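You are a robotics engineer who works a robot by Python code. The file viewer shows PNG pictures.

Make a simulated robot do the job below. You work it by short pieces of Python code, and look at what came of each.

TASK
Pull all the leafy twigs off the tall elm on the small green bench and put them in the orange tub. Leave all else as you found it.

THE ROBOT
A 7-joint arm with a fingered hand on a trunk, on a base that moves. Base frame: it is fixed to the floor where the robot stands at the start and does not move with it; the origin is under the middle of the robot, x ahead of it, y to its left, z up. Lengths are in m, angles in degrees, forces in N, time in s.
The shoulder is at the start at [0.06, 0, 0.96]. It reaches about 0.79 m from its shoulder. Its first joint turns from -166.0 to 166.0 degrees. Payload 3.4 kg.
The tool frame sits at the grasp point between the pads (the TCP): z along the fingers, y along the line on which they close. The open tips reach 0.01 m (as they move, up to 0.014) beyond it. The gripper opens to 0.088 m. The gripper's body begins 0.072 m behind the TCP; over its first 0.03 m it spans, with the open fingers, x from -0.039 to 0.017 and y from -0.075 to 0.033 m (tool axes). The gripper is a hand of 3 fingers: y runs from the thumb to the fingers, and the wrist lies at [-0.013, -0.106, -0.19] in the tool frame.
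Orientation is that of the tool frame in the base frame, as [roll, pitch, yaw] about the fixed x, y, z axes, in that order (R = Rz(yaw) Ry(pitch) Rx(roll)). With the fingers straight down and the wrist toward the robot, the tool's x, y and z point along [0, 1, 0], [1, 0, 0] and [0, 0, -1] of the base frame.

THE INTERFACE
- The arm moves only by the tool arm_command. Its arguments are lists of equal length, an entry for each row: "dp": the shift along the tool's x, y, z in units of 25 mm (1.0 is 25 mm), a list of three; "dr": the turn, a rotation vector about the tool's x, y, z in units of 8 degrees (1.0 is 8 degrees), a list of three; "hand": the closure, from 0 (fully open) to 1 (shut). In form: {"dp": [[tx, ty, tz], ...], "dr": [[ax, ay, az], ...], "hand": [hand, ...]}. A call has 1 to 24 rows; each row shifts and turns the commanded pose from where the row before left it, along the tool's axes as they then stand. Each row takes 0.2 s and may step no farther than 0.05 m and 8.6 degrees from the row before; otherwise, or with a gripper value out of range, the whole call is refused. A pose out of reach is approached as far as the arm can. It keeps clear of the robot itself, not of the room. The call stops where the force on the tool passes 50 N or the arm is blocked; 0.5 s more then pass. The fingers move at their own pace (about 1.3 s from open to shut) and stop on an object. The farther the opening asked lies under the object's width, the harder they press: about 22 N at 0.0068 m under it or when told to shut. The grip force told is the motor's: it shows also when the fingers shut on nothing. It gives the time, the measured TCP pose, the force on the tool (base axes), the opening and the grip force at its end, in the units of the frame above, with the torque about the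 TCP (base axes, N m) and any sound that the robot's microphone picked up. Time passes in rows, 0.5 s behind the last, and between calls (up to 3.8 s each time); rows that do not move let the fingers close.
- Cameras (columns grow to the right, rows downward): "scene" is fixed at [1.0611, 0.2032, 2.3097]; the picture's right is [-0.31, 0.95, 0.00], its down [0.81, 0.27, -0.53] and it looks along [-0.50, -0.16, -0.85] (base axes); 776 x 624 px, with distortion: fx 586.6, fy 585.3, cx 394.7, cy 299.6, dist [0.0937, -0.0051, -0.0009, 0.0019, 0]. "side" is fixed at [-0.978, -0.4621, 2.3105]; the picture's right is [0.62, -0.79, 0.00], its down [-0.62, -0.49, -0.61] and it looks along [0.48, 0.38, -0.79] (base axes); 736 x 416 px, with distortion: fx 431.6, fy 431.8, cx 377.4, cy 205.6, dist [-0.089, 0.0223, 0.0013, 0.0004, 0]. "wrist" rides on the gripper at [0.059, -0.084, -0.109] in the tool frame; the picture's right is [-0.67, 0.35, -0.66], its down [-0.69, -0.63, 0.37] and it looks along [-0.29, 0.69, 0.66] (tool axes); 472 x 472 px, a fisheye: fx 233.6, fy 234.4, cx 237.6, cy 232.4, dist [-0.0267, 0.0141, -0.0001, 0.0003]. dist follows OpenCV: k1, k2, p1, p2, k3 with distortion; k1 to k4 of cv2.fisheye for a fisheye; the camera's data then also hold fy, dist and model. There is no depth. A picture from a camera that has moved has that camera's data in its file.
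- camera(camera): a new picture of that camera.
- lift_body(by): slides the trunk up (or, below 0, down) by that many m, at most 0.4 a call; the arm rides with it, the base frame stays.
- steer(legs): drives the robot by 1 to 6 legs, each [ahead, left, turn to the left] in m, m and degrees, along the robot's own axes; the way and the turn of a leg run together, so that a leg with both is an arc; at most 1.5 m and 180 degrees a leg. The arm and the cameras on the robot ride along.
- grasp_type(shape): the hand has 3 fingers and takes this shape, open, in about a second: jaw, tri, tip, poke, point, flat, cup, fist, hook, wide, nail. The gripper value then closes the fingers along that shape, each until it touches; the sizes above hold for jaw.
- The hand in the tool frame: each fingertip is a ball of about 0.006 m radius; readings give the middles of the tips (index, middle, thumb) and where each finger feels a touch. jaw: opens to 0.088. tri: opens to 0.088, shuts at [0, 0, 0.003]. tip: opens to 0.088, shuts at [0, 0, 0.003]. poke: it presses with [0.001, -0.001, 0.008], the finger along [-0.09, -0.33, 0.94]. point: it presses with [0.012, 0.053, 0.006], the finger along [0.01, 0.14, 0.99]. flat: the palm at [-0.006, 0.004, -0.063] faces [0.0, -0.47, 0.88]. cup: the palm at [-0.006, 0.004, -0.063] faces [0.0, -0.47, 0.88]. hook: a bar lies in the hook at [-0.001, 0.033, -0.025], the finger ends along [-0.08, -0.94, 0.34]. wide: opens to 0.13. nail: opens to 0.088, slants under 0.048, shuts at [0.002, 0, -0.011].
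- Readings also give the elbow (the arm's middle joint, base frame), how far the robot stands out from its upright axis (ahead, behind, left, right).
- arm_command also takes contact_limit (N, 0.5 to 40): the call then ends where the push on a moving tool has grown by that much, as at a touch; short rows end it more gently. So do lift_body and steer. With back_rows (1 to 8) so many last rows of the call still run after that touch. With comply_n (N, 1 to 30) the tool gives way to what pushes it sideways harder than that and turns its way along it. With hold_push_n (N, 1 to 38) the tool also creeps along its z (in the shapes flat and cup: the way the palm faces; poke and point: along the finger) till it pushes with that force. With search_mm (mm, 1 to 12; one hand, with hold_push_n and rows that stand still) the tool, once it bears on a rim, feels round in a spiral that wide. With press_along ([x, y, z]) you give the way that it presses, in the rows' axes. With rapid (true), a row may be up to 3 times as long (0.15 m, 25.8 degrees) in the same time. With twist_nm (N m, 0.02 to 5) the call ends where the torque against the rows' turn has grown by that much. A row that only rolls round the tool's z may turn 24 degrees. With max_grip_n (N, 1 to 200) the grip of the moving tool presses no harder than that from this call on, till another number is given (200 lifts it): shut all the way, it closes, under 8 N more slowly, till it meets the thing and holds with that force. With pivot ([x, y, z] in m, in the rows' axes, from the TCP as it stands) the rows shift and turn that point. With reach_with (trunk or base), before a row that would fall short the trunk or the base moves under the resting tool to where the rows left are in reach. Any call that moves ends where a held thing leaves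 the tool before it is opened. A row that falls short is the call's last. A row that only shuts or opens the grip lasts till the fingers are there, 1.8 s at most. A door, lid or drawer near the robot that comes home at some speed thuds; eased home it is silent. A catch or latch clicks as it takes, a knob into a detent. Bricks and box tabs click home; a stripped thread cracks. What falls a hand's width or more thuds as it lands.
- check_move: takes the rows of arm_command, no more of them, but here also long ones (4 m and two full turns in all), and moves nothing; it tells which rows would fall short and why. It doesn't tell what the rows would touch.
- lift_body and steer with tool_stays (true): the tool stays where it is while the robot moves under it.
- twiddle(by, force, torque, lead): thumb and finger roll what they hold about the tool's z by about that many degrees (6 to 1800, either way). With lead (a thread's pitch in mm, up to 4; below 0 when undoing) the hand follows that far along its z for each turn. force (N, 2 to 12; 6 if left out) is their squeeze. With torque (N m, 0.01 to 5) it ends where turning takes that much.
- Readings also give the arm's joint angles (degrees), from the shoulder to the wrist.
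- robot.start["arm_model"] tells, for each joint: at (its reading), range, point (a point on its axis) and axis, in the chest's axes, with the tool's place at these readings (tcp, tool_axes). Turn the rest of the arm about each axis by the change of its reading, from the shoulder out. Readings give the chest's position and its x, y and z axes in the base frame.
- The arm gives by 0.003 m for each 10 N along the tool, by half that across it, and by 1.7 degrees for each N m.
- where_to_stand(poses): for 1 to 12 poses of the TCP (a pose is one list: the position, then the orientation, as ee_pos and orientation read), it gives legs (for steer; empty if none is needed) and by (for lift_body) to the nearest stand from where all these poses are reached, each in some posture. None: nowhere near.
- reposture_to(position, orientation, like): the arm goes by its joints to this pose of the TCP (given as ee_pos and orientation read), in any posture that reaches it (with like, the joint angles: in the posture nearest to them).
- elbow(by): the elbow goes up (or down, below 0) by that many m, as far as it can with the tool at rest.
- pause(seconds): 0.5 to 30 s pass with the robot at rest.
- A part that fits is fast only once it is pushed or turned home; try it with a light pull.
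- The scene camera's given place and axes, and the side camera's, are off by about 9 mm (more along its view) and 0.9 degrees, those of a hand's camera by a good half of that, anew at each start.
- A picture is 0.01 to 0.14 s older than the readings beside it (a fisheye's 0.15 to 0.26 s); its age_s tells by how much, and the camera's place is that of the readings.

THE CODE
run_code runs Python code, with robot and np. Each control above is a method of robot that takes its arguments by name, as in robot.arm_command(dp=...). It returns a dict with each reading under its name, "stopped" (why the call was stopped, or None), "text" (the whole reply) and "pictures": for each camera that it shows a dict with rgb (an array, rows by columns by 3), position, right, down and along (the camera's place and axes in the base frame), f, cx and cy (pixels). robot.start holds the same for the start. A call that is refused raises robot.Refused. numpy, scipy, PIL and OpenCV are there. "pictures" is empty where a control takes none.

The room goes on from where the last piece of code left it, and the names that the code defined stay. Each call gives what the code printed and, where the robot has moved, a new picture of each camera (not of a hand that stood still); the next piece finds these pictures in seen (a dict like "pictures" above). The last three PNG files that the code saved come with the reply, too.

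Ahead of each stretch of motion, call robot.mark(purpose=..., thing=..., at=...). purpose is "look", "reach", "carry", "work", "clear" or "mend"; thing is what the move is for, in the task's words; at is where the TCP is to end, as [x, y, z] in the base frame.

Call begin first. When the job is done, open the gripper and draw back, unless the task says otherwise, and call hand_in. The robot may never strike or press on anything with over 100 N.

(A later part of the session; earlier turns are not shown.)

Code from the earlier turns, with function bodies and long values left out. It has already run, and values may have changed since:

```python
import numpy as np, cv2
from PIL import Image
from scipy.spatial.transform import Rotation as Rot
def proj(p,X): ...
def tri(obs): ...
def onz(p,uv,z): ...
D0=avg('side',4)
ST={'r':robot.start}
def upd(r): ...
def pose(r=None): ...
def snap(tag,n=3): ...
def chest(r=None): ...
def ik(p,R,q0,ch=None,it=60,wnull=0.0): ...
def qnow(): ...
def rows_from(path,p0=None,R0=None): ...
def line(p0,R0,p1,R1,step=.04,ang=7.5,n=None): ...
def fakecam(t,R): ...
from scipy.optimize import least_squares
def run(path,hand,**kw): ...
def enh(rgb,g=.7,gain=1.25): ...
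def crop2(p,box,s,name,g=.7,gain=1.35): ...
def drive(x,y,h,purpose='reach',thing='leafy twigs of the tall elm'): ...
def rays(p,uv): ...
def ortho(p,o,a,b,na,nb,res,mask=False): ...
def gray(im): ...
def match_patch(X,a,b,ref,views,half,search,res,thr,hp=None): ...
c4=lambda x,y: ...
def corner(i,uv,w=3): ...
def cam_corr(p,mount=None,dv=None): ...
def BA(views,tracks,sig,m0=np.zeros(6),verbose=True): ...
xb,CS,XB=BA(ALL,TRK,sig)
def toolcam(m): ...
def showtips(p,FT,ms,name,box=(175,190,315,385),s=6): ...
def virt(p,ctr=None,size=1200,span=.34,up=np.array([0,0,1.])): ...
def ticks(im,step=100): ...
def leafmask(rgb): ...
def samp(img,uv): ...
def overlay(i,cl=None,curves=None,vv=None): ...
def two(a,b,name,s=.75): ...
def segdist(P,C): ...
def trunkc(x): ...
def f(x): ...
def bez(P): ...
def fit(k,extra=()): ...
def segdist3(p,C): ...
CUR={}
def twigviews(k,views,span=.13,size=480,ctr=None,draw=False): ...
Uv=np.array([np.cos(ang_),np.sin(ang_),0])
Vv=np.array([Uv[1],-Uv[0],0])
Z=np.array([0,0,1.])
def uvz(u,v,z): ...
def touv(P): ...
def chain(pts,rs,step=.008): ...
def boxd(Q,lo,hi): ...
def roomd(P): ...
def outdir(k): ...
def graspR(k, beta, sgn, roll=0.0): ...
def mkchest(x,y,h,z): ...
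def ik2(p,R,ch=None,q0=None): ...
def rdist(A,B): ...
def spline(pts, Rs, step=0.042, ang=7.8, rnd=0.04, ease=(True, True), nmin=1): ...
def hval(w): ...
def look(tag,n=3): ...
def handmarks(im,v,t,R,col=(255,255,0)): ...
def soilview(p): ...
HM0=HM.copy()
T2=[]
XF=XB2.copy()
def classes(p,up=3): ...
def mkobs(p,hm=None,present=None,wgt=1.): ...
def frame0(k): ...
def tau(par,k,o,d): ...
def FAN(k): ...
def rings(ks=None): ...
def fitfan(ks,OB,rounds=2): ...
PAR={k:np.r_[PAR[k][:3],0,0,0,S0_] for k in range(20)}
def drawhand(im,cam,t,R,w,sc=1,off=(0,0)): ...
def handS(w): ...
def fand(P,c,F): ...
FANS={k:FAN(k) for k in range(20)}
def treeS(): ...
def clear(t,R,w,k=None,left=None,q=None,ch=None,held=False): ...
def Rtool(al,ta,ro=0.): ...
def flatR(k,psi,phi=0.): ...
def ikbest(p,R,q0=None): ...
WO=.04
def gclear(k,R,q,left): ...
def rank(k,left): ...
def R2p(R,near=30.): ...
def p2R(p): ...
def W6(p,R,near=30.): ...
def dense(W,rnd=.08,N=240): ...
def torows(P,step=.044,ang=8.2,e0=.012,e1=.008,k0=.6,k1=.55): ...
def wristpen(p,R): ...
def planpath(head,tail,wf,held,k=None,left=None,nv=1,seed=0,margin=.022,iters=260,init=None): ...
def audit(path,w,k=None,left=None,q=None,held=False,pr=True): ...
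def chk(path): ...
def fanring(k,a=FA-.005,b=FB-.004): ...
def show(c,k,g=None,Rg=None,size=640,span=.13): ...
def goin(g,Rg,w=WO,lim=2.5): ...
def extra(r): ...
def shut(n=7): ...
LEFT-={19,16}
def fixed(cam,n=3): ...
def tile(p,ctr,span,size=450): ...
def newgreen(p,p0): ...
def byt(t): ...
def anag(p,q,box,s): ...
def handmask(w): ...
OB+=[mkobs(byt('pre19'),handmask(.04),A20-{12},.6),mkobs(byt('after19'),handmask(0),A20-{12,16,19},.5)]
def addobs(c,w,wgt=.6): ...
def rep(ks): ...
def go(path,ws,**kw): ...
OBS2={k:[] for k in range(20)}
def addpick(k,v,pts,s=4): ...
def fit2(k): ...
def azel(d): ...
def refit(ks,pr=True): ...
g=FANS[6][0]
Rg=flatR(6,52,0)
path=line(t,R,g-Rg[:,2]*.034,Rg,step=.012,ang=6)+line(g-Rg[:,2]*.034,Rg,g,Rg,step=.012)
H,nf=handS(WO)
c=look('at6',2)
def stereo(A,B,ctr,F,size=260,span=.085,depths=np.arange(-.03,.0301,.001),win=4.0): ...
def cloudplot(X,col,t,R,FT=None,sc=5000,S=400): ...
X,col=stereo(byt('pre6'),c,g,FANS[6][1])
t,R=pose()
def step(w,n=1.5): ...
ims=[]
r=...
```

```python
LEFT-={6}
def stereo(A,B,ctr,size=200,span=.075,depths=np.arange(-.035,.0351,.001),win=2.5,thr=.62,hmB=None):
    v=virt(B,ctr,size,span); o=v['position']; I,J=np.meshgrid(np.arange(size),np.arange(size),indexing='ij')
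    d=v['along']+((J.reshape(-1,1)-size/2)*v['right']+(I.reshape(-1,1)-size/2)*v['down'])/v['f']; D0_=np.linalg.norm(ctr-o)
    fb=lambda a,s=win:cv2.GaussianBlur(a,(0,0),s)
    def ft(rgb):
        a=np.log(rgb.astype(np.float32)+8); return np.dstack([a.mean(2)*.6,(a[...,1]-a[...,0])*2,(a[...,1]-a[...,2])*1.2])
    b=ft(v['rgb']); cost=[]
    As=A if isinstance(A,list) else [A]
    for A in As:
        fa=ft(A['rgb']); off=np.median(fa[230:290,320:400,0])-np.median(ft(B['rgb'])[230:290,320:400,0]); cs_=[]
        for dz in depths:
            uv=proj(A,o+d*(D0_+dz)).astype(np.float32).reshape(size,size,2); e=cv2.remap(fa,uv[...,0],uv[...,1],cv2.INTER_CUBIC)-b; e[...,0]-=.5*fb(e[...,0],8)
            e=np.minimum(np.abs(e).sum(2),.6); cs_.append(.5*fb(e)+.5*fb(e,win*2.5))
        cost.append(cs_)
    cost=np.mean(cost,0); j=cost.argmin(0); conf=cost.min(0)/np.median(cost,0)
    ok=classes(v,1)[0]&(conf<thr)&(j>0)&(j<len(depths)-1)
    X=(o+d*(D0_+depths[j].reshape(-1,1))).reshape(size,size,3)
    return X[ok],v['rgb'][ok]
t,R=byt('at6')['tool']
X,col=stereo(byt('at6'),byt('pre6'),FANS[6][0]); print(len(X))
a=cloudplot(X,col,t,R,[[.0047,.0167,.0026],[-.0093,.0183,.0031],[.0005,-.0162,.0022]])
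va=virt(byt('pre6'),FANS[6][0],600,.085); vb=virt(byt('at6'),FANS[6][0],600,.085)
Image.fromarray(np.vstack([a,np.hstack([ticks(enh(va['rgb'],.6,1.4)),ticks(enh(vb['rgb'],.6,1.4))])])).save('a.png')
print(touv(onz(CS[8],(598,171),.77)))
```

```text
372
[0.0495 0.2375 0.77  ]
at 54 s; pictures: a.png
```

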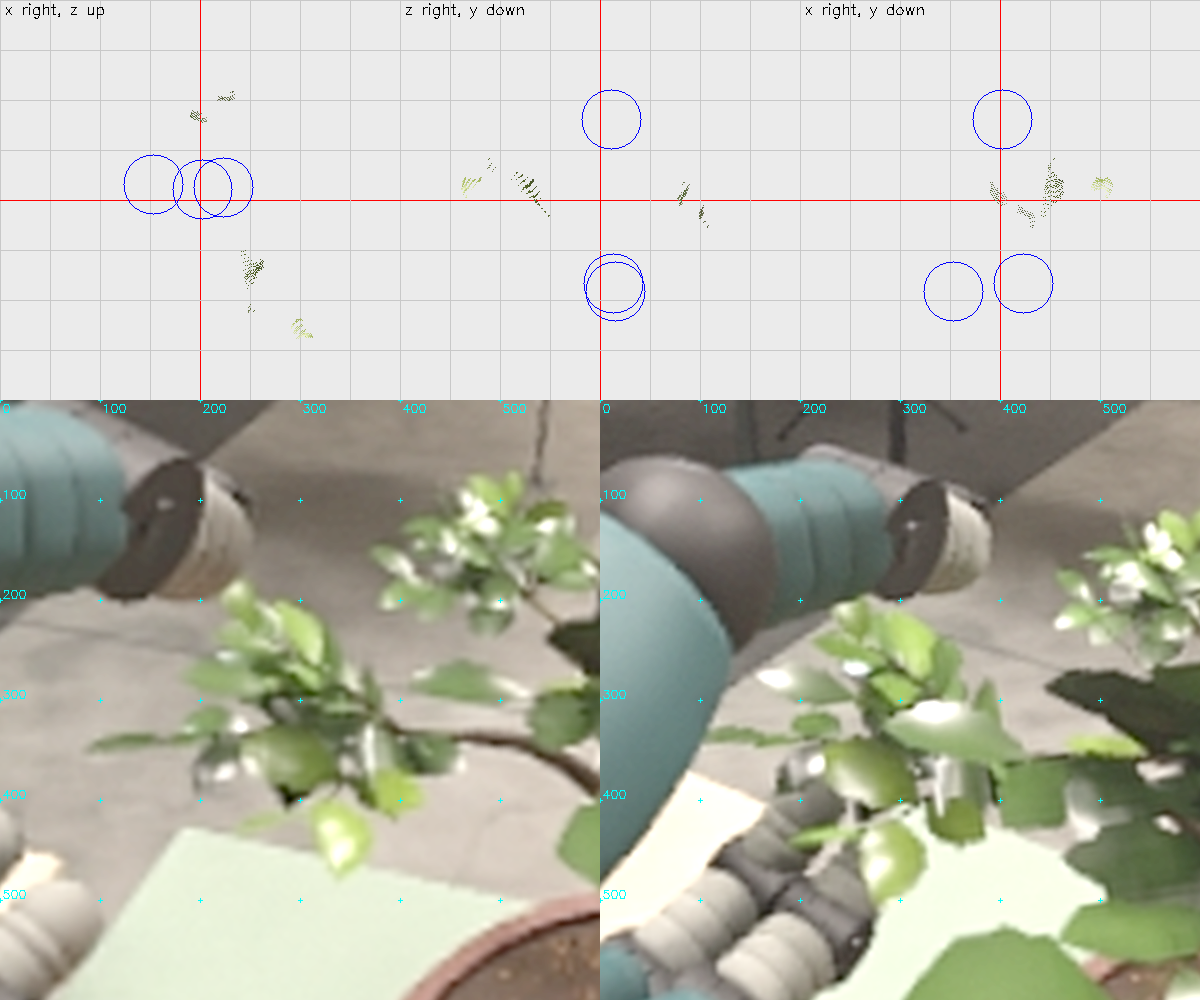

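```python
for a,b in [((237,197),(250,212)),((302,228),(310,242)),((92,346),(105,333)),((215,372),(205,372)),((212,277),(205,285)),((210,320),(215,325)),((292,358),(268,372)),((342,440),(292,458)),((395,392),(355,420)),((250,423),(212,437)),((385,322),(390,318))]:
    X,e=tri([(va,a),(vb,b)]); print(((X-t)@R*1000).round(1),'fan frame',((X-FANS[6][0])@FANS[6][1]*1000).round(1),np.abs(e).max())
print('touch in fan frame',((t+R@[-.0104,.0137,.0027]-FANS[6][0])@FANS[6][1]*1000).round(1))
c=look('after6',3)
ctr=uvz(.146,.322,.772)
vs=[virt(byt(n),ctr,450,.08) for n in('pre6','after6','pre19')]+[virt(c,uvz(.05,.2375,.772),450,.08)]
Image.fromarray(np.hstack([ticks(enh(v['rgb'],.6,1.4),50) for v in vs])).save('a.png')
v=virt(c,CUR[6][-1],600,.09); im=enh(v['rgb'],.6,1.4)
```

```text
[-11.8 -10.    1.4] fan frame [ 9.7 -8.7  8.9] 10.1
[-2.3 -9.   4.1] fan frame [ 0.6 -4.9  7.8] 6.8
[-22.6  14.2 -12. ] fan frame [ 26.6  -4.8 -15.3] 5.5
[ -3.    8.  -12.4] fan frame [11.4  7.7 -9.1] 4.9
[ -6.9  -4.7 -11.8] fan frame [14.1  4.8  3.6] 8.4
[-8.5  6.  -5. ] fan frame [11.1 -1.6 -7.1] 7.5
[  8.   -1.1 -15. ] fan frame [ 4.3 16.5  0. ] 6.6
[ 19.8  -0.1 -24. ] fan frame [ 0.6 30.9 -1. ] 3.2
[ 23.   -5.8 -18.4] fan frame [-5.4 28.4  4.7] 5.7
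[  8.5   4.1 -24.7] fan frame [ 9.9 24.5 -5.2] 8.3
[10.9  1.4 11.3] fan frame [-14.2  -2.4  -2.5] 6.4
touch in fan frame [  7.9  -8.8 -14.8]
at 54 s; pictures: a.png
```

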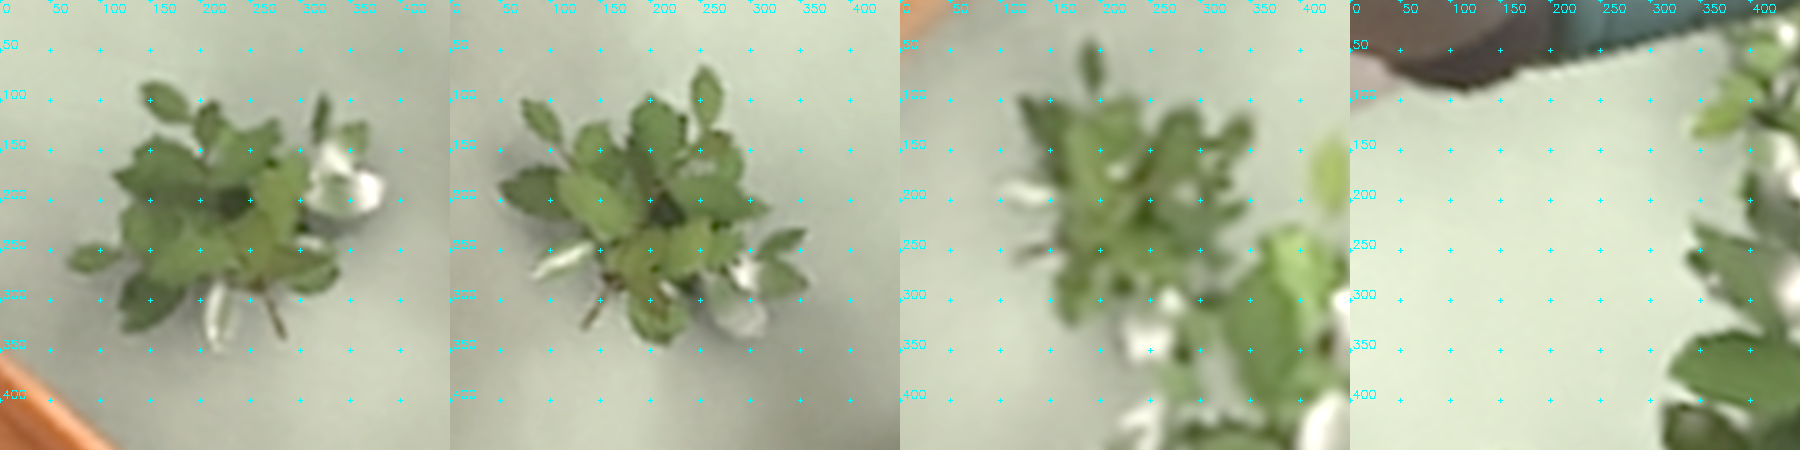

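```python
addobs(byt('after6'),.02,.6)
fitfan(sorted(LEFT),OB,1); refit([1,4,9,13,8],pr=False); TS,TOWN=treeS(); fitfan([1,4,9,13,8],OB,1)
def setfans(ks):
    for k in ks:
        F=frame0(k)@Rot.from_rotvec(PAR[k][3:6]*.5).as_matrix(); FANS[k]=(PAR[k][:3].copy(),F)
setfans(LEFT)
def fand(P,c,F):
    Q=(P-c)@F+[0,0,.002]; rr=.009; rad=np.hypot(Q[:,0]/(.027-rr),Q[:,1]/(.032-rr))+1e-9; ip=(rad-1)*np.hypot(Q[:,0],Q[:,1])/rad; dn=np.abs(Q[:,2])-(.013-rr)
    return np.hypot(np.maximum(ip,0),np.maximum(dn,0))+np.minimum(np.maximum(ip,dn),0)-rr
WO=.043
def deep(k,psi,phi=10,dep=.015):
    c,F=FANS[k]; a=flatR(k,psi,0)[:,2]; R=flatR(k,psi,phi)
    return c+a*dep-F[:,2]*.002+R[:,0]*.0025,R,a
def dclear(k,psi,phi,dep=.015,left=None,w=None):
    g,R,a=deep(k,psi,phi,dep); b=ikbest(g,R); w=w or WO
    if b is None: return None
    b2=ikbest(g-a*.065,R,b[0]); b3=ikbest(g+FANS[k][1][:,0]*.04,R,b[0])
    if b2 is None or b3 is None: return None
    o=[clear(g-a*s,R,w,k,left,b[0] if s==0 else None) for s in (0,.015,.03,.045,.065)]+[clear(g+FANS[k][1][:,0]*s,R,.01,k,left) for s in (0,.025)]
    return np.array(o).min(0),min(b[1],b2[1],b3[1])
def options(k,left=None,psis=range(-80,81,20),phis=(0,10,20),top=3):
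    out=[]
    for psi in psis:
        for phi in phis:
            d=dclear(k,psi,phi,left=left)
            if d is None or d[1]<10: continue
            cl=d[0]; s=min(cl[0],.012)*.6+min(cl[1],.016)+min(cl[2],.03)*.7-abs(psi)*.0001-abs(phi-10)*.0001+min(d[1],25)*.0001+min(cl.min()-.003,0)*3
            out.append((s,psi,phi,cl.round(3),round(d[1])))
    return sorted(out,key=lambda a:-a[0])[:top]
for k in sorted(LEFT): print(k,[o[1:] for o in options(k,top=2)])
t,R=pose(); H,nf=handS(.02); P=H[:,:3]@R.T+t
for j in (9,14,1,11): d=fand(P,*FANS[j])-H[:,3]; print(j,d.min().round(4),H[d.argmin()])
```

```text
0 [(0, 0, array([0.029, 0.001, 0.041]), 14), (-20, 0, array([0.034, 0.   , 0.04 ]), 35)]
1 [(0, 20, array([0.028, 0.007, 0.057]), 21), (20, 10, array([0.037, 0.006, 0.053]), 31)]
2 [(60, 0, array([0.051, 0.022, 0.044]), 12), (80, 10, array([0.039, 0.01 , 0.046]), 22)]
3 [(-40, 10, array([0.044, 0.009, 0.059]), 26), (-40, 20, array([0.044, 0.006, 0.063]), 38)]
4 [(0, 0, array([0.026, 0.005, 0.04 ]), 26), (0, 10, array([0.028, 0.002, 0.064]), 34)]
5 [(0, 20, array([ 0.018, -0.005,  0.089]), 42), (0, 10, array([ 0.021, -0.006,  0.084]), 36)]
7 [(0, 20, array([ 0.014, -0.005,  0.114]), 25), (0, 10, array([ 0.018, -0.006,  0.11 ]), 14)]
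8 [(-20, 20, array([0.031, 0.004, 0.112]), 12), (-40, 10, array([0.036, 0.004, 0.107]), 21)]
9 [(0, 20, array([0.028, 0.004, 0.123]), 28), (20, 20, array([0.029, 0.004, 0.12 ]), 43)]
10 [(60, 0, array([ 0.025, -0.006,  0.134]), 27), (80, 0, array([ 0.03 , -0.005,  0.132]), 15)]
11 [(-40, 20, array([ 0.015, -0.007,  0.147]), 22), (-80, 0, array([ 0.031, -0.006,  0.131]), 32)]
13 [(0, 20, array([0.027, 0.003, 0.15 ]), 35), (0, 10, array([0.024, 0.002, 0.145]), 33)]
14 [(0, 20, array([0.008, 0.01 , 0.179]), 14), (20, 20, array([0.013, 0.008, 0.178]), 29)]
15 [(-20, 10, array([ 0.005, -0.007,  0.183]), 27), (0, 0, array([ 0.008, -0.008,  0.181]), 11)]
17 [(-20, 0, array([0.013, 0.011, 0.198]), 31), (-40, 10, array([0.011, 0.012, 0.202]), 39)]
18 [(0, 10, array([0.014, 0.004, 0.212]), 20), (0, 20, array([0.011, 0.005, 0.215]), 17)]
9 0.0146 [ 0.0043 -0.0151 -0.0535  0.0118]
14 0.0499 [ 0.     -0.021  -0.0169  0.008 ]
1 0.0007 [ 0.007   0.0327 -0.0427  0.0092]
11 0.0335 [ 0.     -0.0168  0.0025  0.006 ]
at 54 s; pictures: none, as the robot has not moved
```

```python
def topre(k,psi,phi,head=None,back=.065,w0_=None,margin=.026,nv=1,purpose='reach',dry=False,minclear=.004):
    g,Rg,a=deep(k,psi,phi); t,R=pose(); w0=W6(t,R,YAW[0]); wg=W6(g,Rg); pre=wg-np.r_[a*back,0,0,0]
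    hd=[w0]+[w0+np.r_[h,0,0,0] for h in (head or [])]
    w0_=ST['r']['grip_width'] if w0_ is None else w0_
    P,c=planpath(hd,[pre-np.r_[a*.015,0,0,0],pre],lambda s:w0_+(WO-w0_)*np.clip(s*2.5-.6,0,1),False,margin=margin,iters=250,nv=nv)
    path=torows(P,step=.042); n=len(path); ws=w0_+(WO-w0_)*np.clip(np.arange(1,n+1)/n*2.5-.6,0,1); o=audit(path,ws)
    if dry or o[1]>1e-3 or o[0].min()<minclear or o[2]>25: print('NOT RUN',o[0].T.round(3)); return None
    robot.mark(purpose=purpose,thing='leafy twig',at=g.tolist())
    r=go(path,ws); YAW[0]=wg[3]; return r
def refine(k,tag,wgt=1.):
    c=look(tag,2); addobs(c,ST['r']['grip_width'],wgt); old=FANS[k][0].copy()
    fitfan(sorted(LEFT,key=lambda j:np.linalg.norm(FANS[j][0]-old))[:4][::-1],OB,1); refit([k],pr=False); fitfan([k],OB,1); setfans(LEFT)
    print('refined',k,'moved mm',((FANS[k][0]-old)@FANS[k][1]*1000).round(1),'axis',azel(FANS[k][1][:,0]),'rot',np.degrees(PAR[k][3:6]).round()); return c
YAW=[100.]
t,R=pose()
r=topre(1,15,12,head=[-R[:,2]*.03+Z*.006],margin=.02,minclear=0.)
if r:
    c=refine(1,'pre1'); g,Rg,a=deep(1,15,12); Image.fromarray(np.hstack([show(c,1,g,Rg,600,.11),show(byt('after6'),1,g,Rg,600,.11)])).save('a.png')
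```

```text
rows 9 clear wood/leaf/room [0.03  0.002 0.059] at [0 0 8] ikerr 0.0002 jump 10 margin 28 [-40.  66. -17.  46.  -9.  86. -49.]
go: t 57.0 None err mm [-0.3  2.   0.7] deg 0.2 w 0.042 grip 0.0 q [-39.  65. -17.  48.  -9.  85. -48.] [] {}
refined 1 moved mm [-0.3  0.8 -1.7] axis [-83.  11.] rot [ 0. -2.  4.]
at 57 s; pictures: scene, wrist, side, a.png
```

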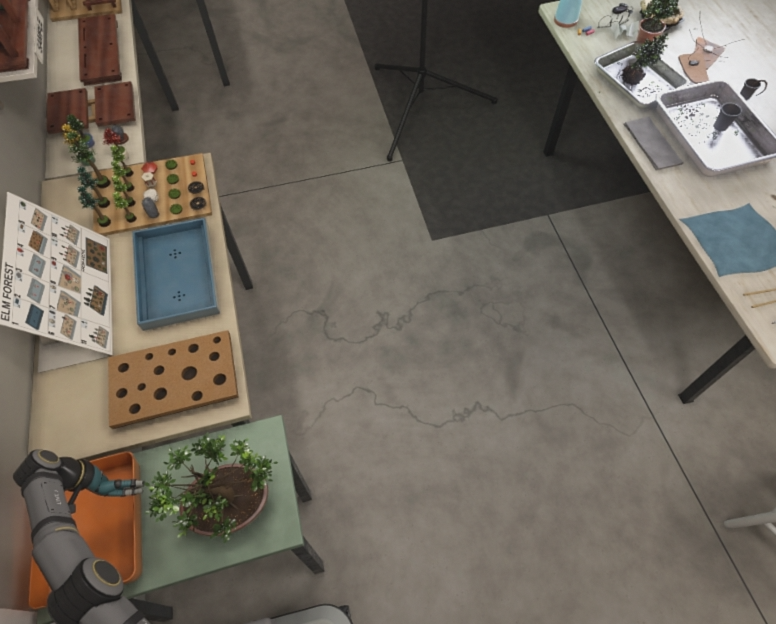

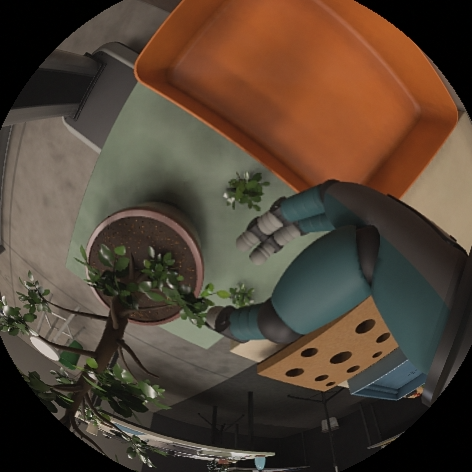

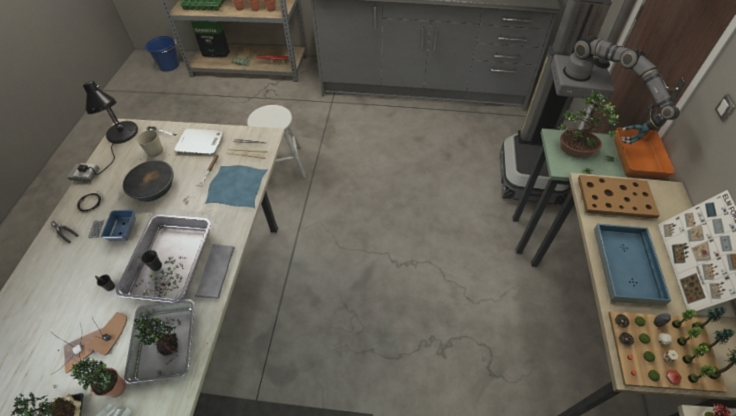

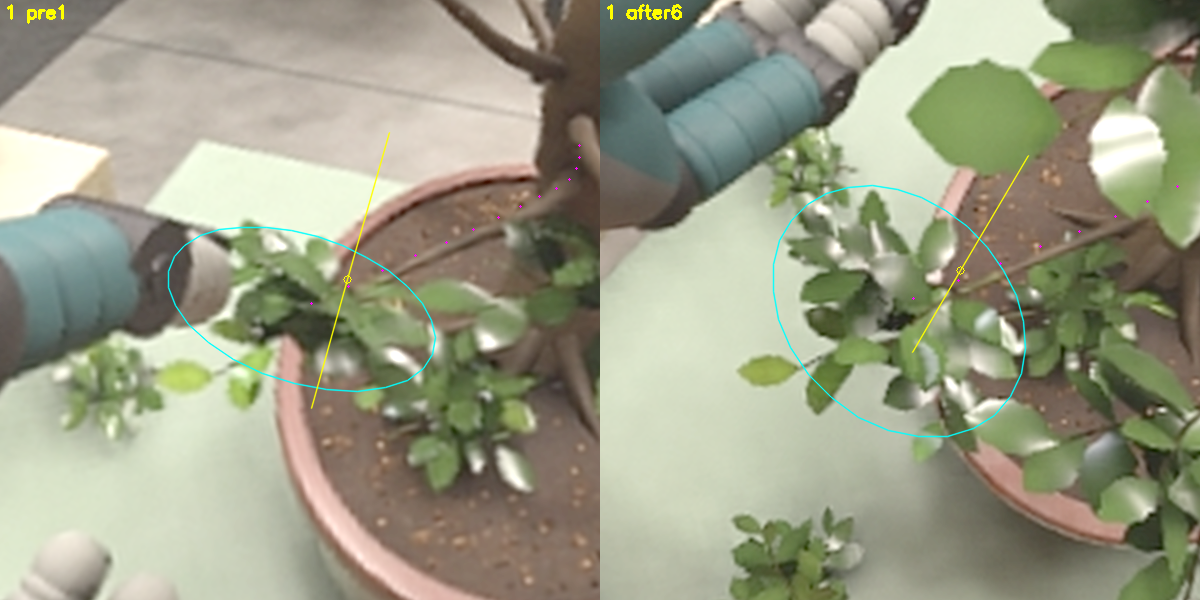

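```python
va=virt(byt('pre1'),FANS[1][0],600,.11); vb=virt(byt('after6'),FANS[1][0],600,.11)
for a_,b_ in [((182,376),(168,370)),((245,385),(228,385)),((233,330),(228,320)),((250,230),(195,248)),((320,255),(335,250)),((368,400),(325,445))]:
    X,e=tri([(va,a_),(vb,b_)]); print('fan frame',((X-FANS[1][0])@FANS[1][1]*1000).round(1),np.abs(e).max())
addpick(1,va,[(390,282),(440,256),(500,231)],3); addpick(1,vb,[(365,288),(440,260),(530,221)],3)
refit([1]); fitfan([1],OB,1); setfans([1]); print(FANS[1][0],azel(FANS[1][1][:,0]),((CUR[1][[28,32,36]]-FANS[1][0])@FANS[1][1]*1000).round(1))
print(dclear(1,15,12))
```

```text
fan frame [26.4 -0.4 -5.6] 2.1
fan frame [17.9  6.3 -7.2] 2.0
fan frame [12.7 -3.6 -3.7] 0.3
fan frame [17.7 -2.2 21.5] 19.6
fan frame [-9.8 -5.   3.6] 0.4
fan frame [ 9.6 25.5 -1.1] 1.1
1 branch az,el [-85.  10.] blob [-81.  12.] err 2.9 off [ 0.  -1.1  3.5]
[ 0.903  -0.4182  0.9226] [-83.  11.] [[-39.7   2.3  -2.8]
 [-26.5   1.8  -3. ]
 [-13.2   1.4  -3.2]]
(array([0.0342, 0.0071, 0.0519]), np.float64(27.175356182254685))
at 57 s; pictures: none, as the robot has not moved
```

```python
def slidein(k,psi,phi,dep=.015,w=None):
    g,Rg,a=deep(k,psi,phi,dep); t,R=pose(); L=(g-t)@a; w=w or WO
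    fr=[.2,.45,.68,.85,.96,1.]; lat=(t-g)+a*L; rv=Rot.from_matrix(R.T@Rg).as_rotvec(); path=[]
    for i,s in enumerate(fr):
        u=min(1,(i+1)/2); path.append((g-a*L*(1-s)+lat*(1-u),R@Rot.from_rotvec(rv*u).as_matrix()))
    audit(path,w,k); r=go(path,w); print('tool err',((pose()[0]-g)@Rg*1000).round(1)); return r,g,Rg
def closeup(p): return cv2.resize(enh(p['rgb'],.6,1.4)[205:355,180:330],None,fx=3,fy=3,interpolation=cv2.INTER_CUBIC)[::-1,::-1]
r,g,Rg=slidein(1,15,12)
c=look('at1',1); ims=[closeup(c)]
if not extra(r):
    robot.mark(purpose='work',thing='leafy twig',at=g.tolist())
    r=shut(8); ims.append(closeup(look('shut1',1)))
Image.fromarray(np.hstack(ims)).save('a.png')
```

```text
rows 6 clear wood/leaf/room [0.034 0.007 0.052] at [5 5 5] ikerr 0.0001 jump 5 margin 32 [-38.  56. -18.  67. -12.  73. -50.]
go: t 58.5 None err mm [0.5 0.3 0.7] deg 0.3 w 0.042 grip 0.0 q [-38.  56. -18.  68. -12.  73. -50.] [] {}
tool err [ 0.6 -0.7 -0.2]
shut: t 61.1 w 0.0001 grip 7.2 F [0.13, -0.03, -0.24] [[0.004, 0.0073, 0.003], [-0.0089, 0.0018, 0.0023], [-0.0001, -0.001, 0.001]] {'heard': 'pop, thud'} None
at 61 s; pictures: scene, wrist, side, a.png
```

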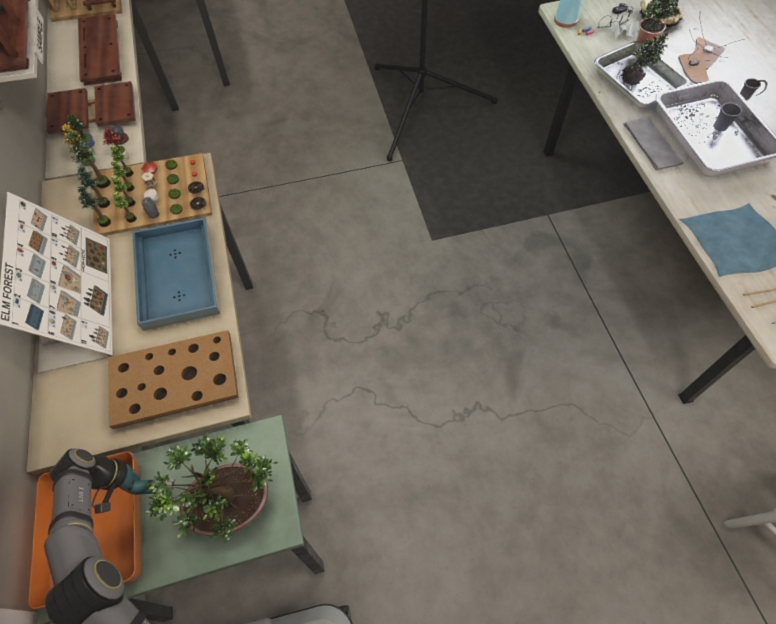

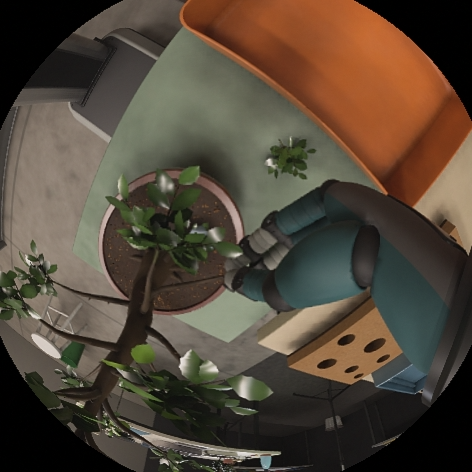

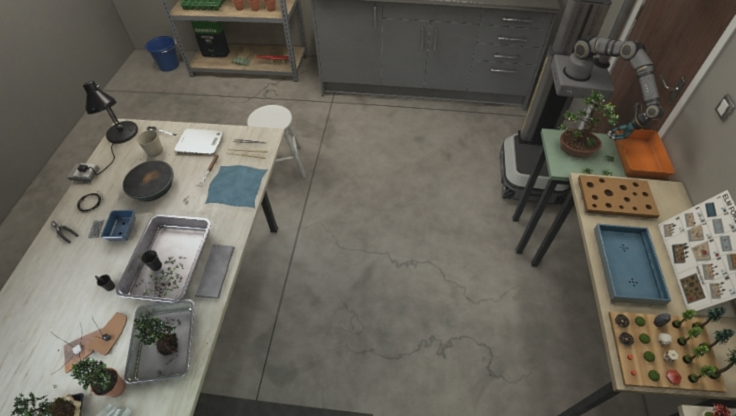

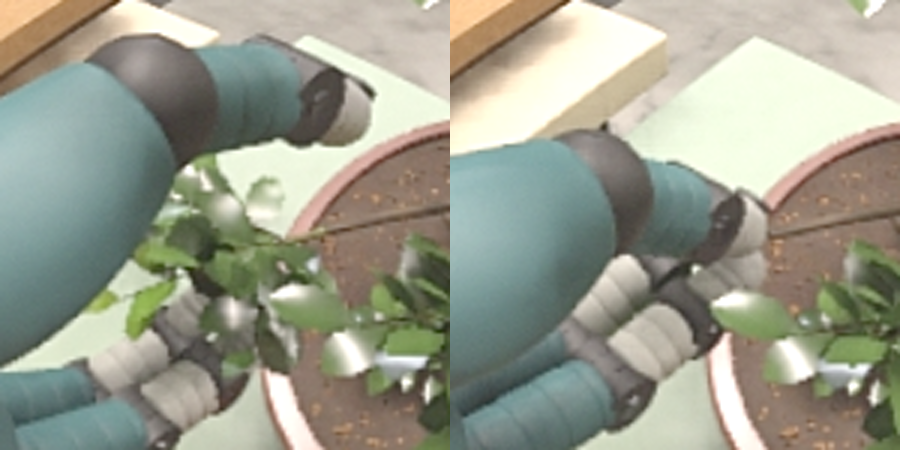

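```python
LEFT-={1}
c=look('after1',3)
ctr=uvz(.146,.322,.772)
names=('pre6','after6','pre1','after1')
vs=[virt(byt(n),ctr,480,.08,up=Vv*1.0) for n in names]
Image.fromarray(np.hstack([ticks(enh(v['rgb'],.6,1.4),50) for v in vs])).save('a.png')
print([ (np.degrees(np.arcsin(-v['along'][2])).round(),azel(-v['along'])[0]) for v in vs])
d_=fixed('side',2); print([touv(onz(d_,q[:2],.772)).round(3) for q in newgreen(d_,D0) if q[1]>150])
```

```text
[(np.float64(81.0), np.float64(-16.0)), (np.float64(81.0), np.float64(43.0)), (np.float64(72.0), np.float64(-19.0)), (np.float64(76.0), np.float64(26.0))]
[array([0.144, 0.322, 0.772]), array([0.045, 0.177, 0.772]), array([0.045, 0.277, 0.772])]
at 61 s; pictures: a.png
```

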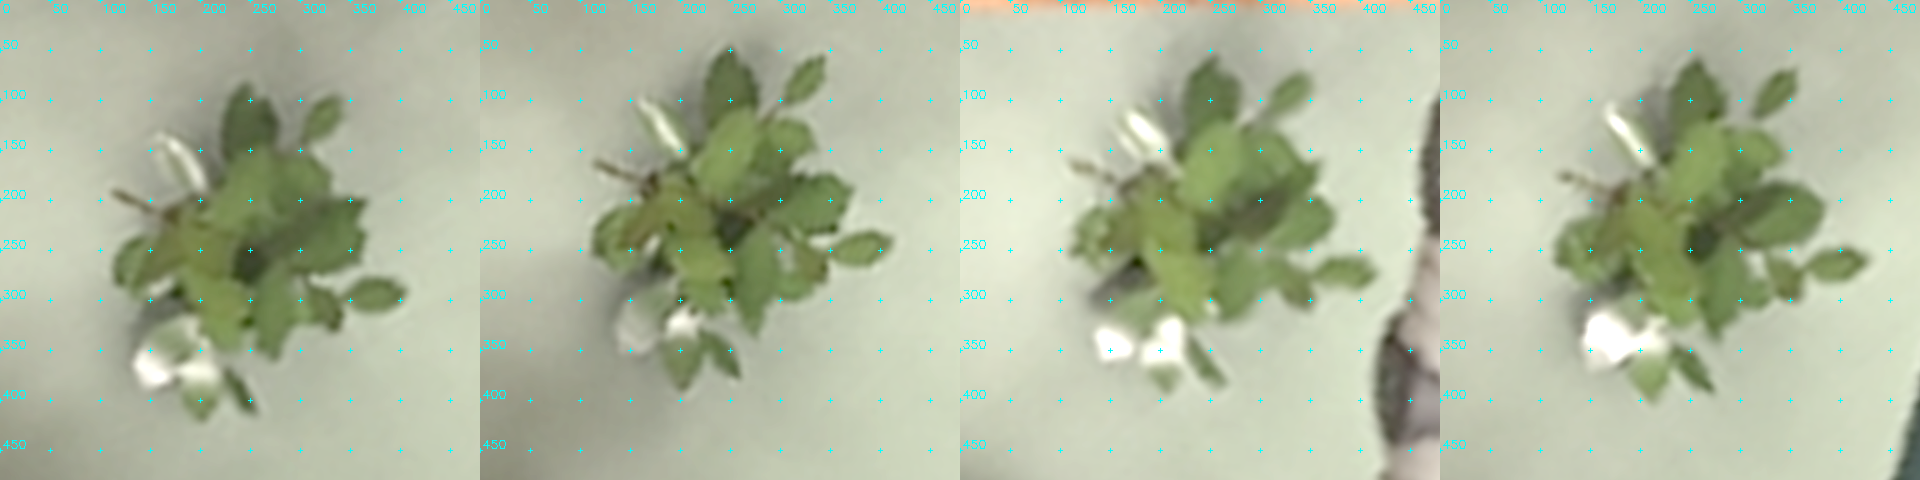

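```python
SOIL=[(X,[i for i in t]) for X,t in zip(XF[14:-6],T2) if abs(X[2]-.8255)<.003]
SREF={i:soilview(CS[i]) for i in (2,3,4,5,6,9,10,11)}
def pnp(c,pr=True):
    sv=soilview(c); X=[];U=[]
    for P_,vs in SOIL:
        ref=[i for i in (10,11,5,4,6,3,2,9) if i in vs][0]
        t=match_patch(P_,Vv,Uv,0,[SREF[ref],sv],18,14,.0006,.55,hp=5)
        if 1 in t: X.append(P_);U.append(t[1])
    ns=len(X)
    for P_ in XF[:14]:
        t=match_patch(P_,Vv,Uv,0,[CS[7],c],22,14,.001,.88)
        if 1 in t: X.append(P_);U.append(t[1])
    if len(X)<3:
        if pr: print(c['tag'],'few',len(X))
        return c
    X=np.array(X);U=np.array(U); e0=proj(c,X)-U
    f=lambda x:np.r_[((proj(cam_corr(c,None,x),X)-U)/.3).ravel(),x[:3]/np.radians(.3),x[3:]/.0015]
    x=least_squares(f,np.zeros(6),x_scale=.002,loss='cauchy',f_scale=3).x; c2=cam_corr(c,None,x); e=np.linalg.norm(proj(c2,X)-U,axis=1)
    if pr: print(c['tag'],ns,len(X)-ns,'px before soil',np.median(e0[:ns],0).round(1) if ns else None,'holes',np.median(e0[ns:],0).round(1) if len(X)>ns else None,'after %.2f'%np.median(e),'deg',np.degrees(x[:3]).round(2),'mm',(x[3:]*1000).round(1))
    return c2
PN={n:pnp(byt(n)) for n in ('pre19','at19','after19','pre6','at6','after6','pre1','at1','after1')}
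```

```text
pre19 4 14 px before soil [-0.2  1. ] holes [-0.4  0.5] after 0.08 deg [0.01 0.11 0.08] mm [0.  1.3 0.6]
at19 8 14 px before soil [-0.6  0.2] holes [0.2 1.1] after 0.10 deg [ 0.21  0.17 -0.31] mm [-0.3  0.4 -0.3]
after19 12 14 px before soil [-0.6  0.4] holes [-0.5  0.4] after 0.10 deg [-0.08  0.14 -0.04] mm [ 0.2  1.7 -0.3]
pre6 14 3 px before soil [-1.   0.3] holes [1.5 1.1] after 0.51 deg [-0.26  0.09 -0.17] mm [ 0.1 -0.4  3.8]
at6 7 0 px before soil [-1.9  2. ] holes None after 0.24 deg [0.18 0.2  0.13] mm [-0.5  1.3  0.9]
after6 8 0 px before soil [-2.8  3.5] holes None after 0.45 deg [-0.26 -0.16  2.15] mm [-0.4  0.4 -0. ]
pre1 6 7 px before soil [-1.5  1.2] holes [-0.8  0.4] after 0.20 deg [-0.16  0.2   0.11] mm [-1.   1.2  2.4]
at1 16 6 px before soil [-0.7  0.2] holes [-0.1 -0.1] after 0.23 deg [-0.06 -0.04  0.07] mm [0.5 1.  0.7]
after1 19 6 px before soil [-1.6  1.1] holes [-0.9  0.5] after 0.26 deg [0.03 0.05 0.12] mm [0.1 2.2 0.8]
at 61 s; pictures: none, as the robot has not moved
```

```python
addobs(byt('after1'),0.,.6); fitfan([4,9,8,13],OB,1); setfans(LEFT)
print(options(4,psis=(-10,0,10),phis=(5,10,15)))
t,R=pose()
r=topre(4,0,10,head=[-R[:,2]*.035],margin=.022,minclear=0.003)
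if r:
    c=refine(4,'pre4'); g,Rg,a=deep(4,0,10); Image.fromarray(np.hstack([ticks(show(c,4,g,Rg,600,.11)),ticks(show(byt('after6'),4,g,Rg,600,.11)),ticks(show(byt('after1'),4,g,Rg,600,.11))])).save('a.png')
```

```text
[(np.float64(0.0368752426884664), 0, 5, array([0.029, 0.007, 0.051]), 30), (np.float64(0.03579392798431914), 10, 5, array([0.028, 0.007, 0.055]), 37), (np.float64(0.03572950560206992), 0, 10, array([0.03 , 0.005, 0.063]), 34)]
rows 6 clear wood/leaf/room [0.016 0.01  0.055] at [0 0 4] ikerr 0.0002 jump 7 margin 33 [-53.  51. -17.  76. -19.  77. -50.]
go: t 62.8 None err mm [ 0.7  2.7 -0.7] deg 0.2 w 0.0414 grip 0.1 q [-54.  50. -19.  77. -18.  76. -50.] [] {}
refined 4 moved mm [-0.1  0.3 -0.7] axis [-52.   1.] rot [-1.  9. -6.]
at 63 s; pictures: scene, wrist, side, a.png
```

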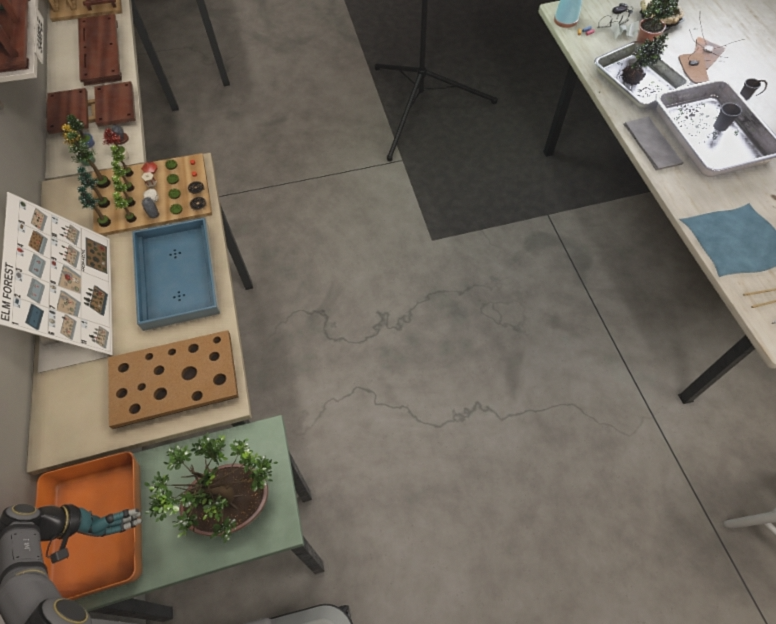

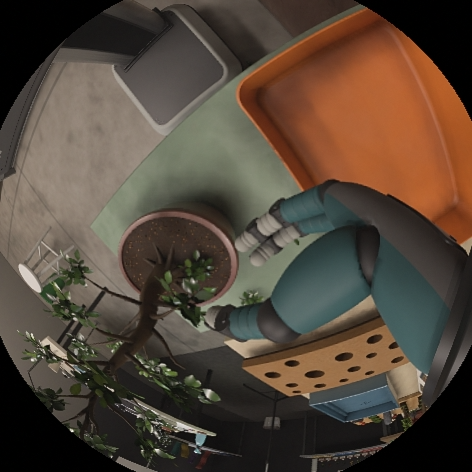

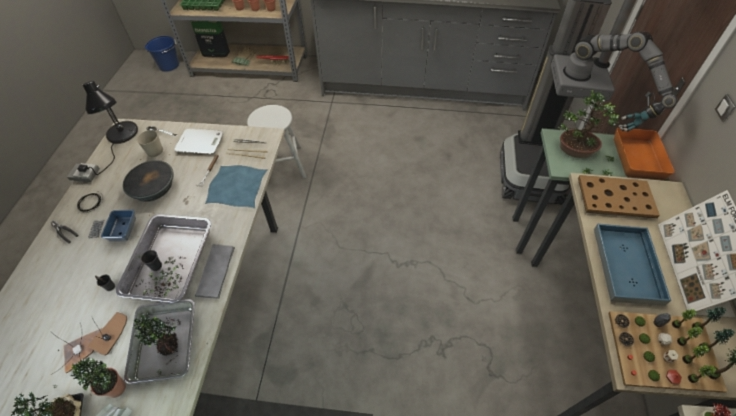

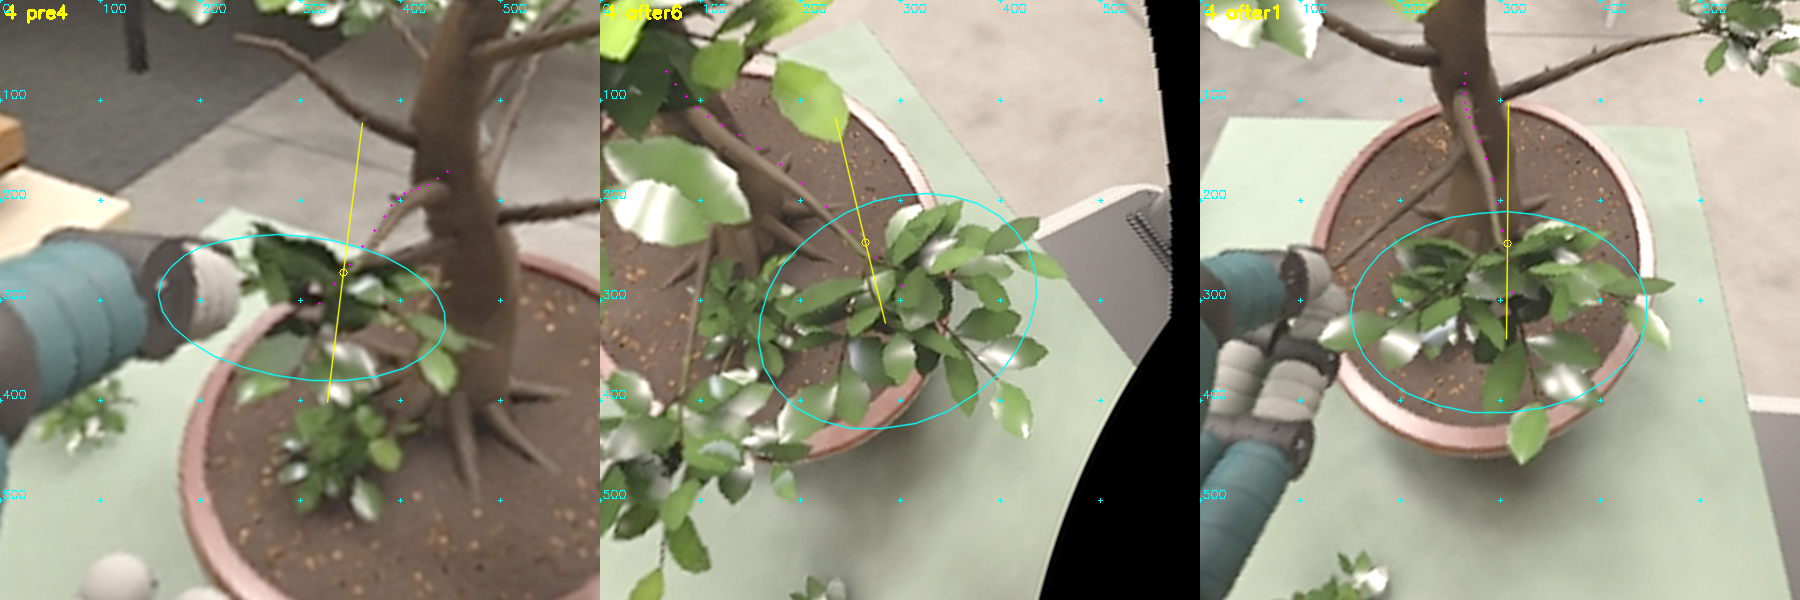

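```python
r,g,Rg=slidein(4,0,10)
c=look('at4',1); ims=[closeup(c)]
def rd(r): print('t',r['t'],'w',r['grip_width'],'grip',r['grasp_force'],'F',r.get('mean force'),(np.array(r['fingertips'])*1000).round(0)[:,1].tolist(),{k:([None if x is None else (np.array(x)*1000).round(1).tolist() for x in v] if k=='touch' else v) for k,v in extra(r).items()},r['stopped'])
def wpic(): return robot.camera(camera='wrist')['pictures']['wrist']
if not extra(r):
    robot.mark(purpose='work',thing='leafy twig',at=g.tolist())
    r=upd(robot.arm_command(dp=[[0,0,0.002]],dr=[[0,0,0]],hand=[1.],max_grip_n=1)); rd(r); ims.append(closeup(wpic()))
    for i in range(6):
        r=upd(robot.pause(seconds=.5)); rd(r); ims.append(closeup(wpic()))
        if 'thud' in r.get('heard','') or r['grip_width']<.001: break
ims=[cv2.resize(i,(400,400)) for i in ims]
while len(ims)%4: ims.append(ims[0]*0)
Image.fromarray(np.vstack([np.hstack(ims[i:i+4]) for i in range(0,len(ims),4)])).save('a.png')
```

```text
rows 6 clear wood/leaf/room [0.029 0.006 0.062] at [5 5 0] ikerr 0.0002 jump 3 margin 40 [-52.  47. -22.  88. -23.  68. -51.]
go: t 64.4 None err mm [-1.5 -3.2 -0.5] deg 0.1 w 0.0418 grip 0.1 q [-51.  47. -21.  87. -23.  69. -52.] [] {}
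tool err [-3.1  0.9 -1.4]
t 66.4 w 0.0018 grip 1.1 F None [3.0, 5.0, -11.0] {'touch': [[4.6, -1.8, 1.7], None, [1.4, -6.2, 0.6]], 'heard': 'pop'} None
t 66.9 w 0.0 grip 1.1 F [-0.18, -0.55, -0.11] [2.0, 4.0, -13.0] {'touch': [[5.1, 0.5, -13.2], None, [4.2, -12.6, -15.7]]} None
at 67 s; pictures: scene, wrist, side, a.png
```

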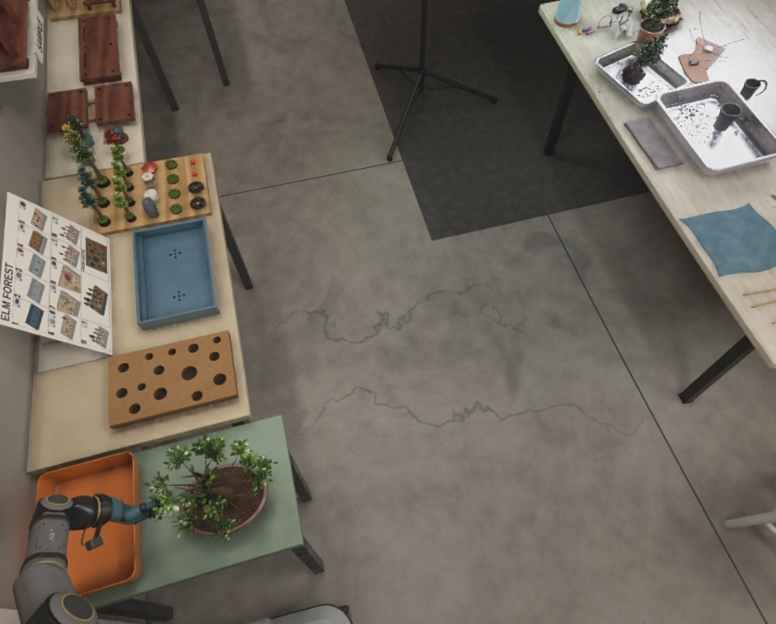

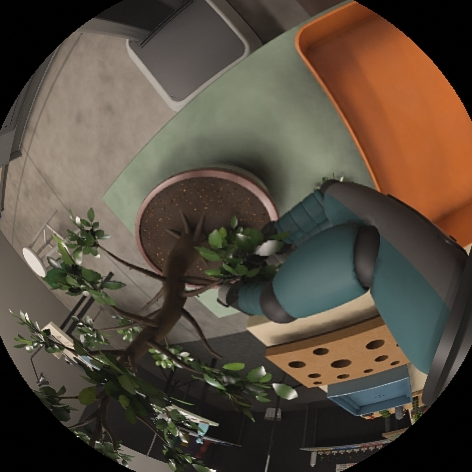

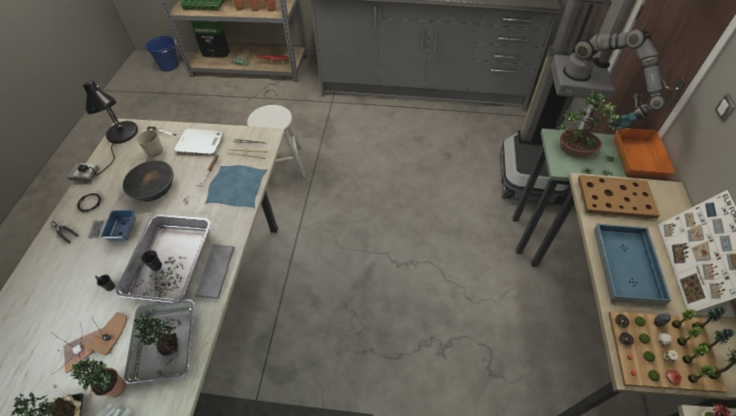

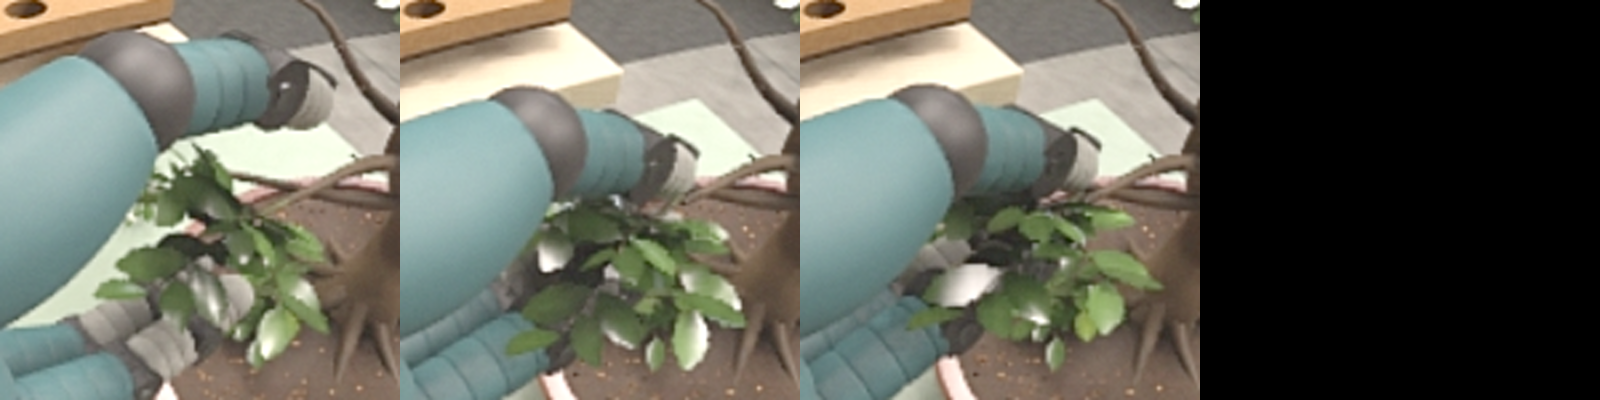

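```python
LEFT-={4}
def carry(k,uv,al,ta=62,head=None,z=.803,margin=.022,nv=1,w=.005,dry=False,thing='leafy twig',purpose='carry',**kw):
    t,R=pose(); w0=W6(t,R,YAW[0]); e=uvz(uv[0],uv[1],z); Re=Rtool(al,ta); we=W6(e,Re,al)
    hd=[w0]+[w0+np.r_[h,0,0,0] for h in (head or [])]
    P,c=planpath(hd,[we+np.r_[0,0,.075,0,0,0],we],lambda s:w,True,k=k,margin=margin,iters=200,nv=nv)
    path=torows(P,step=.04,e0=.008); o=audit(path,w,k,held=True)
    if dry or o[1]>1e-3 or o[0][2:].min()<.003 or o[2]>25: print('NOT RUN',o[0].T.round(3)); return None
    robot.mark(purpose=purpose,thing=thing,at=e.tolist())
    r=go(path,-1,**kw); YAW[0]=we[3]; return r
r=carry(4,(.2,.46),128,head=[FANS[4][1][:,0]*.04])
if r: rd(r); Image.fromarray(closeup(wpic())).save('a.png')
```

```text
rows 12 clear wood/leaf/room [0.019 0.022 0.009] at [ 0  0 11] ikerr 0.0001 jump 6 margin 43 [-35.  61.   2.  71.   8.  44. -67.]
go: t 69.8 None err mm [ 1.7 -0.5  0.4] deg 0.4 w 0.0 grip 1.1 q [-36.  60.   2.  72.   8.  44. -66.] [] {'touch': [[0.0056, 0.0013, -0.0124], None, [0.003, -0.0132, -0.0165]]}
t 69.8 w 0.0 grip 1.1 F None [2.0, 4.0, -13.0] {'touch': [[5.6, 1.3, -12.4], None, [3.0, -13.2, -16.5]]} None
at 70 s; pictures: scene, wrist, side, a.png
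```

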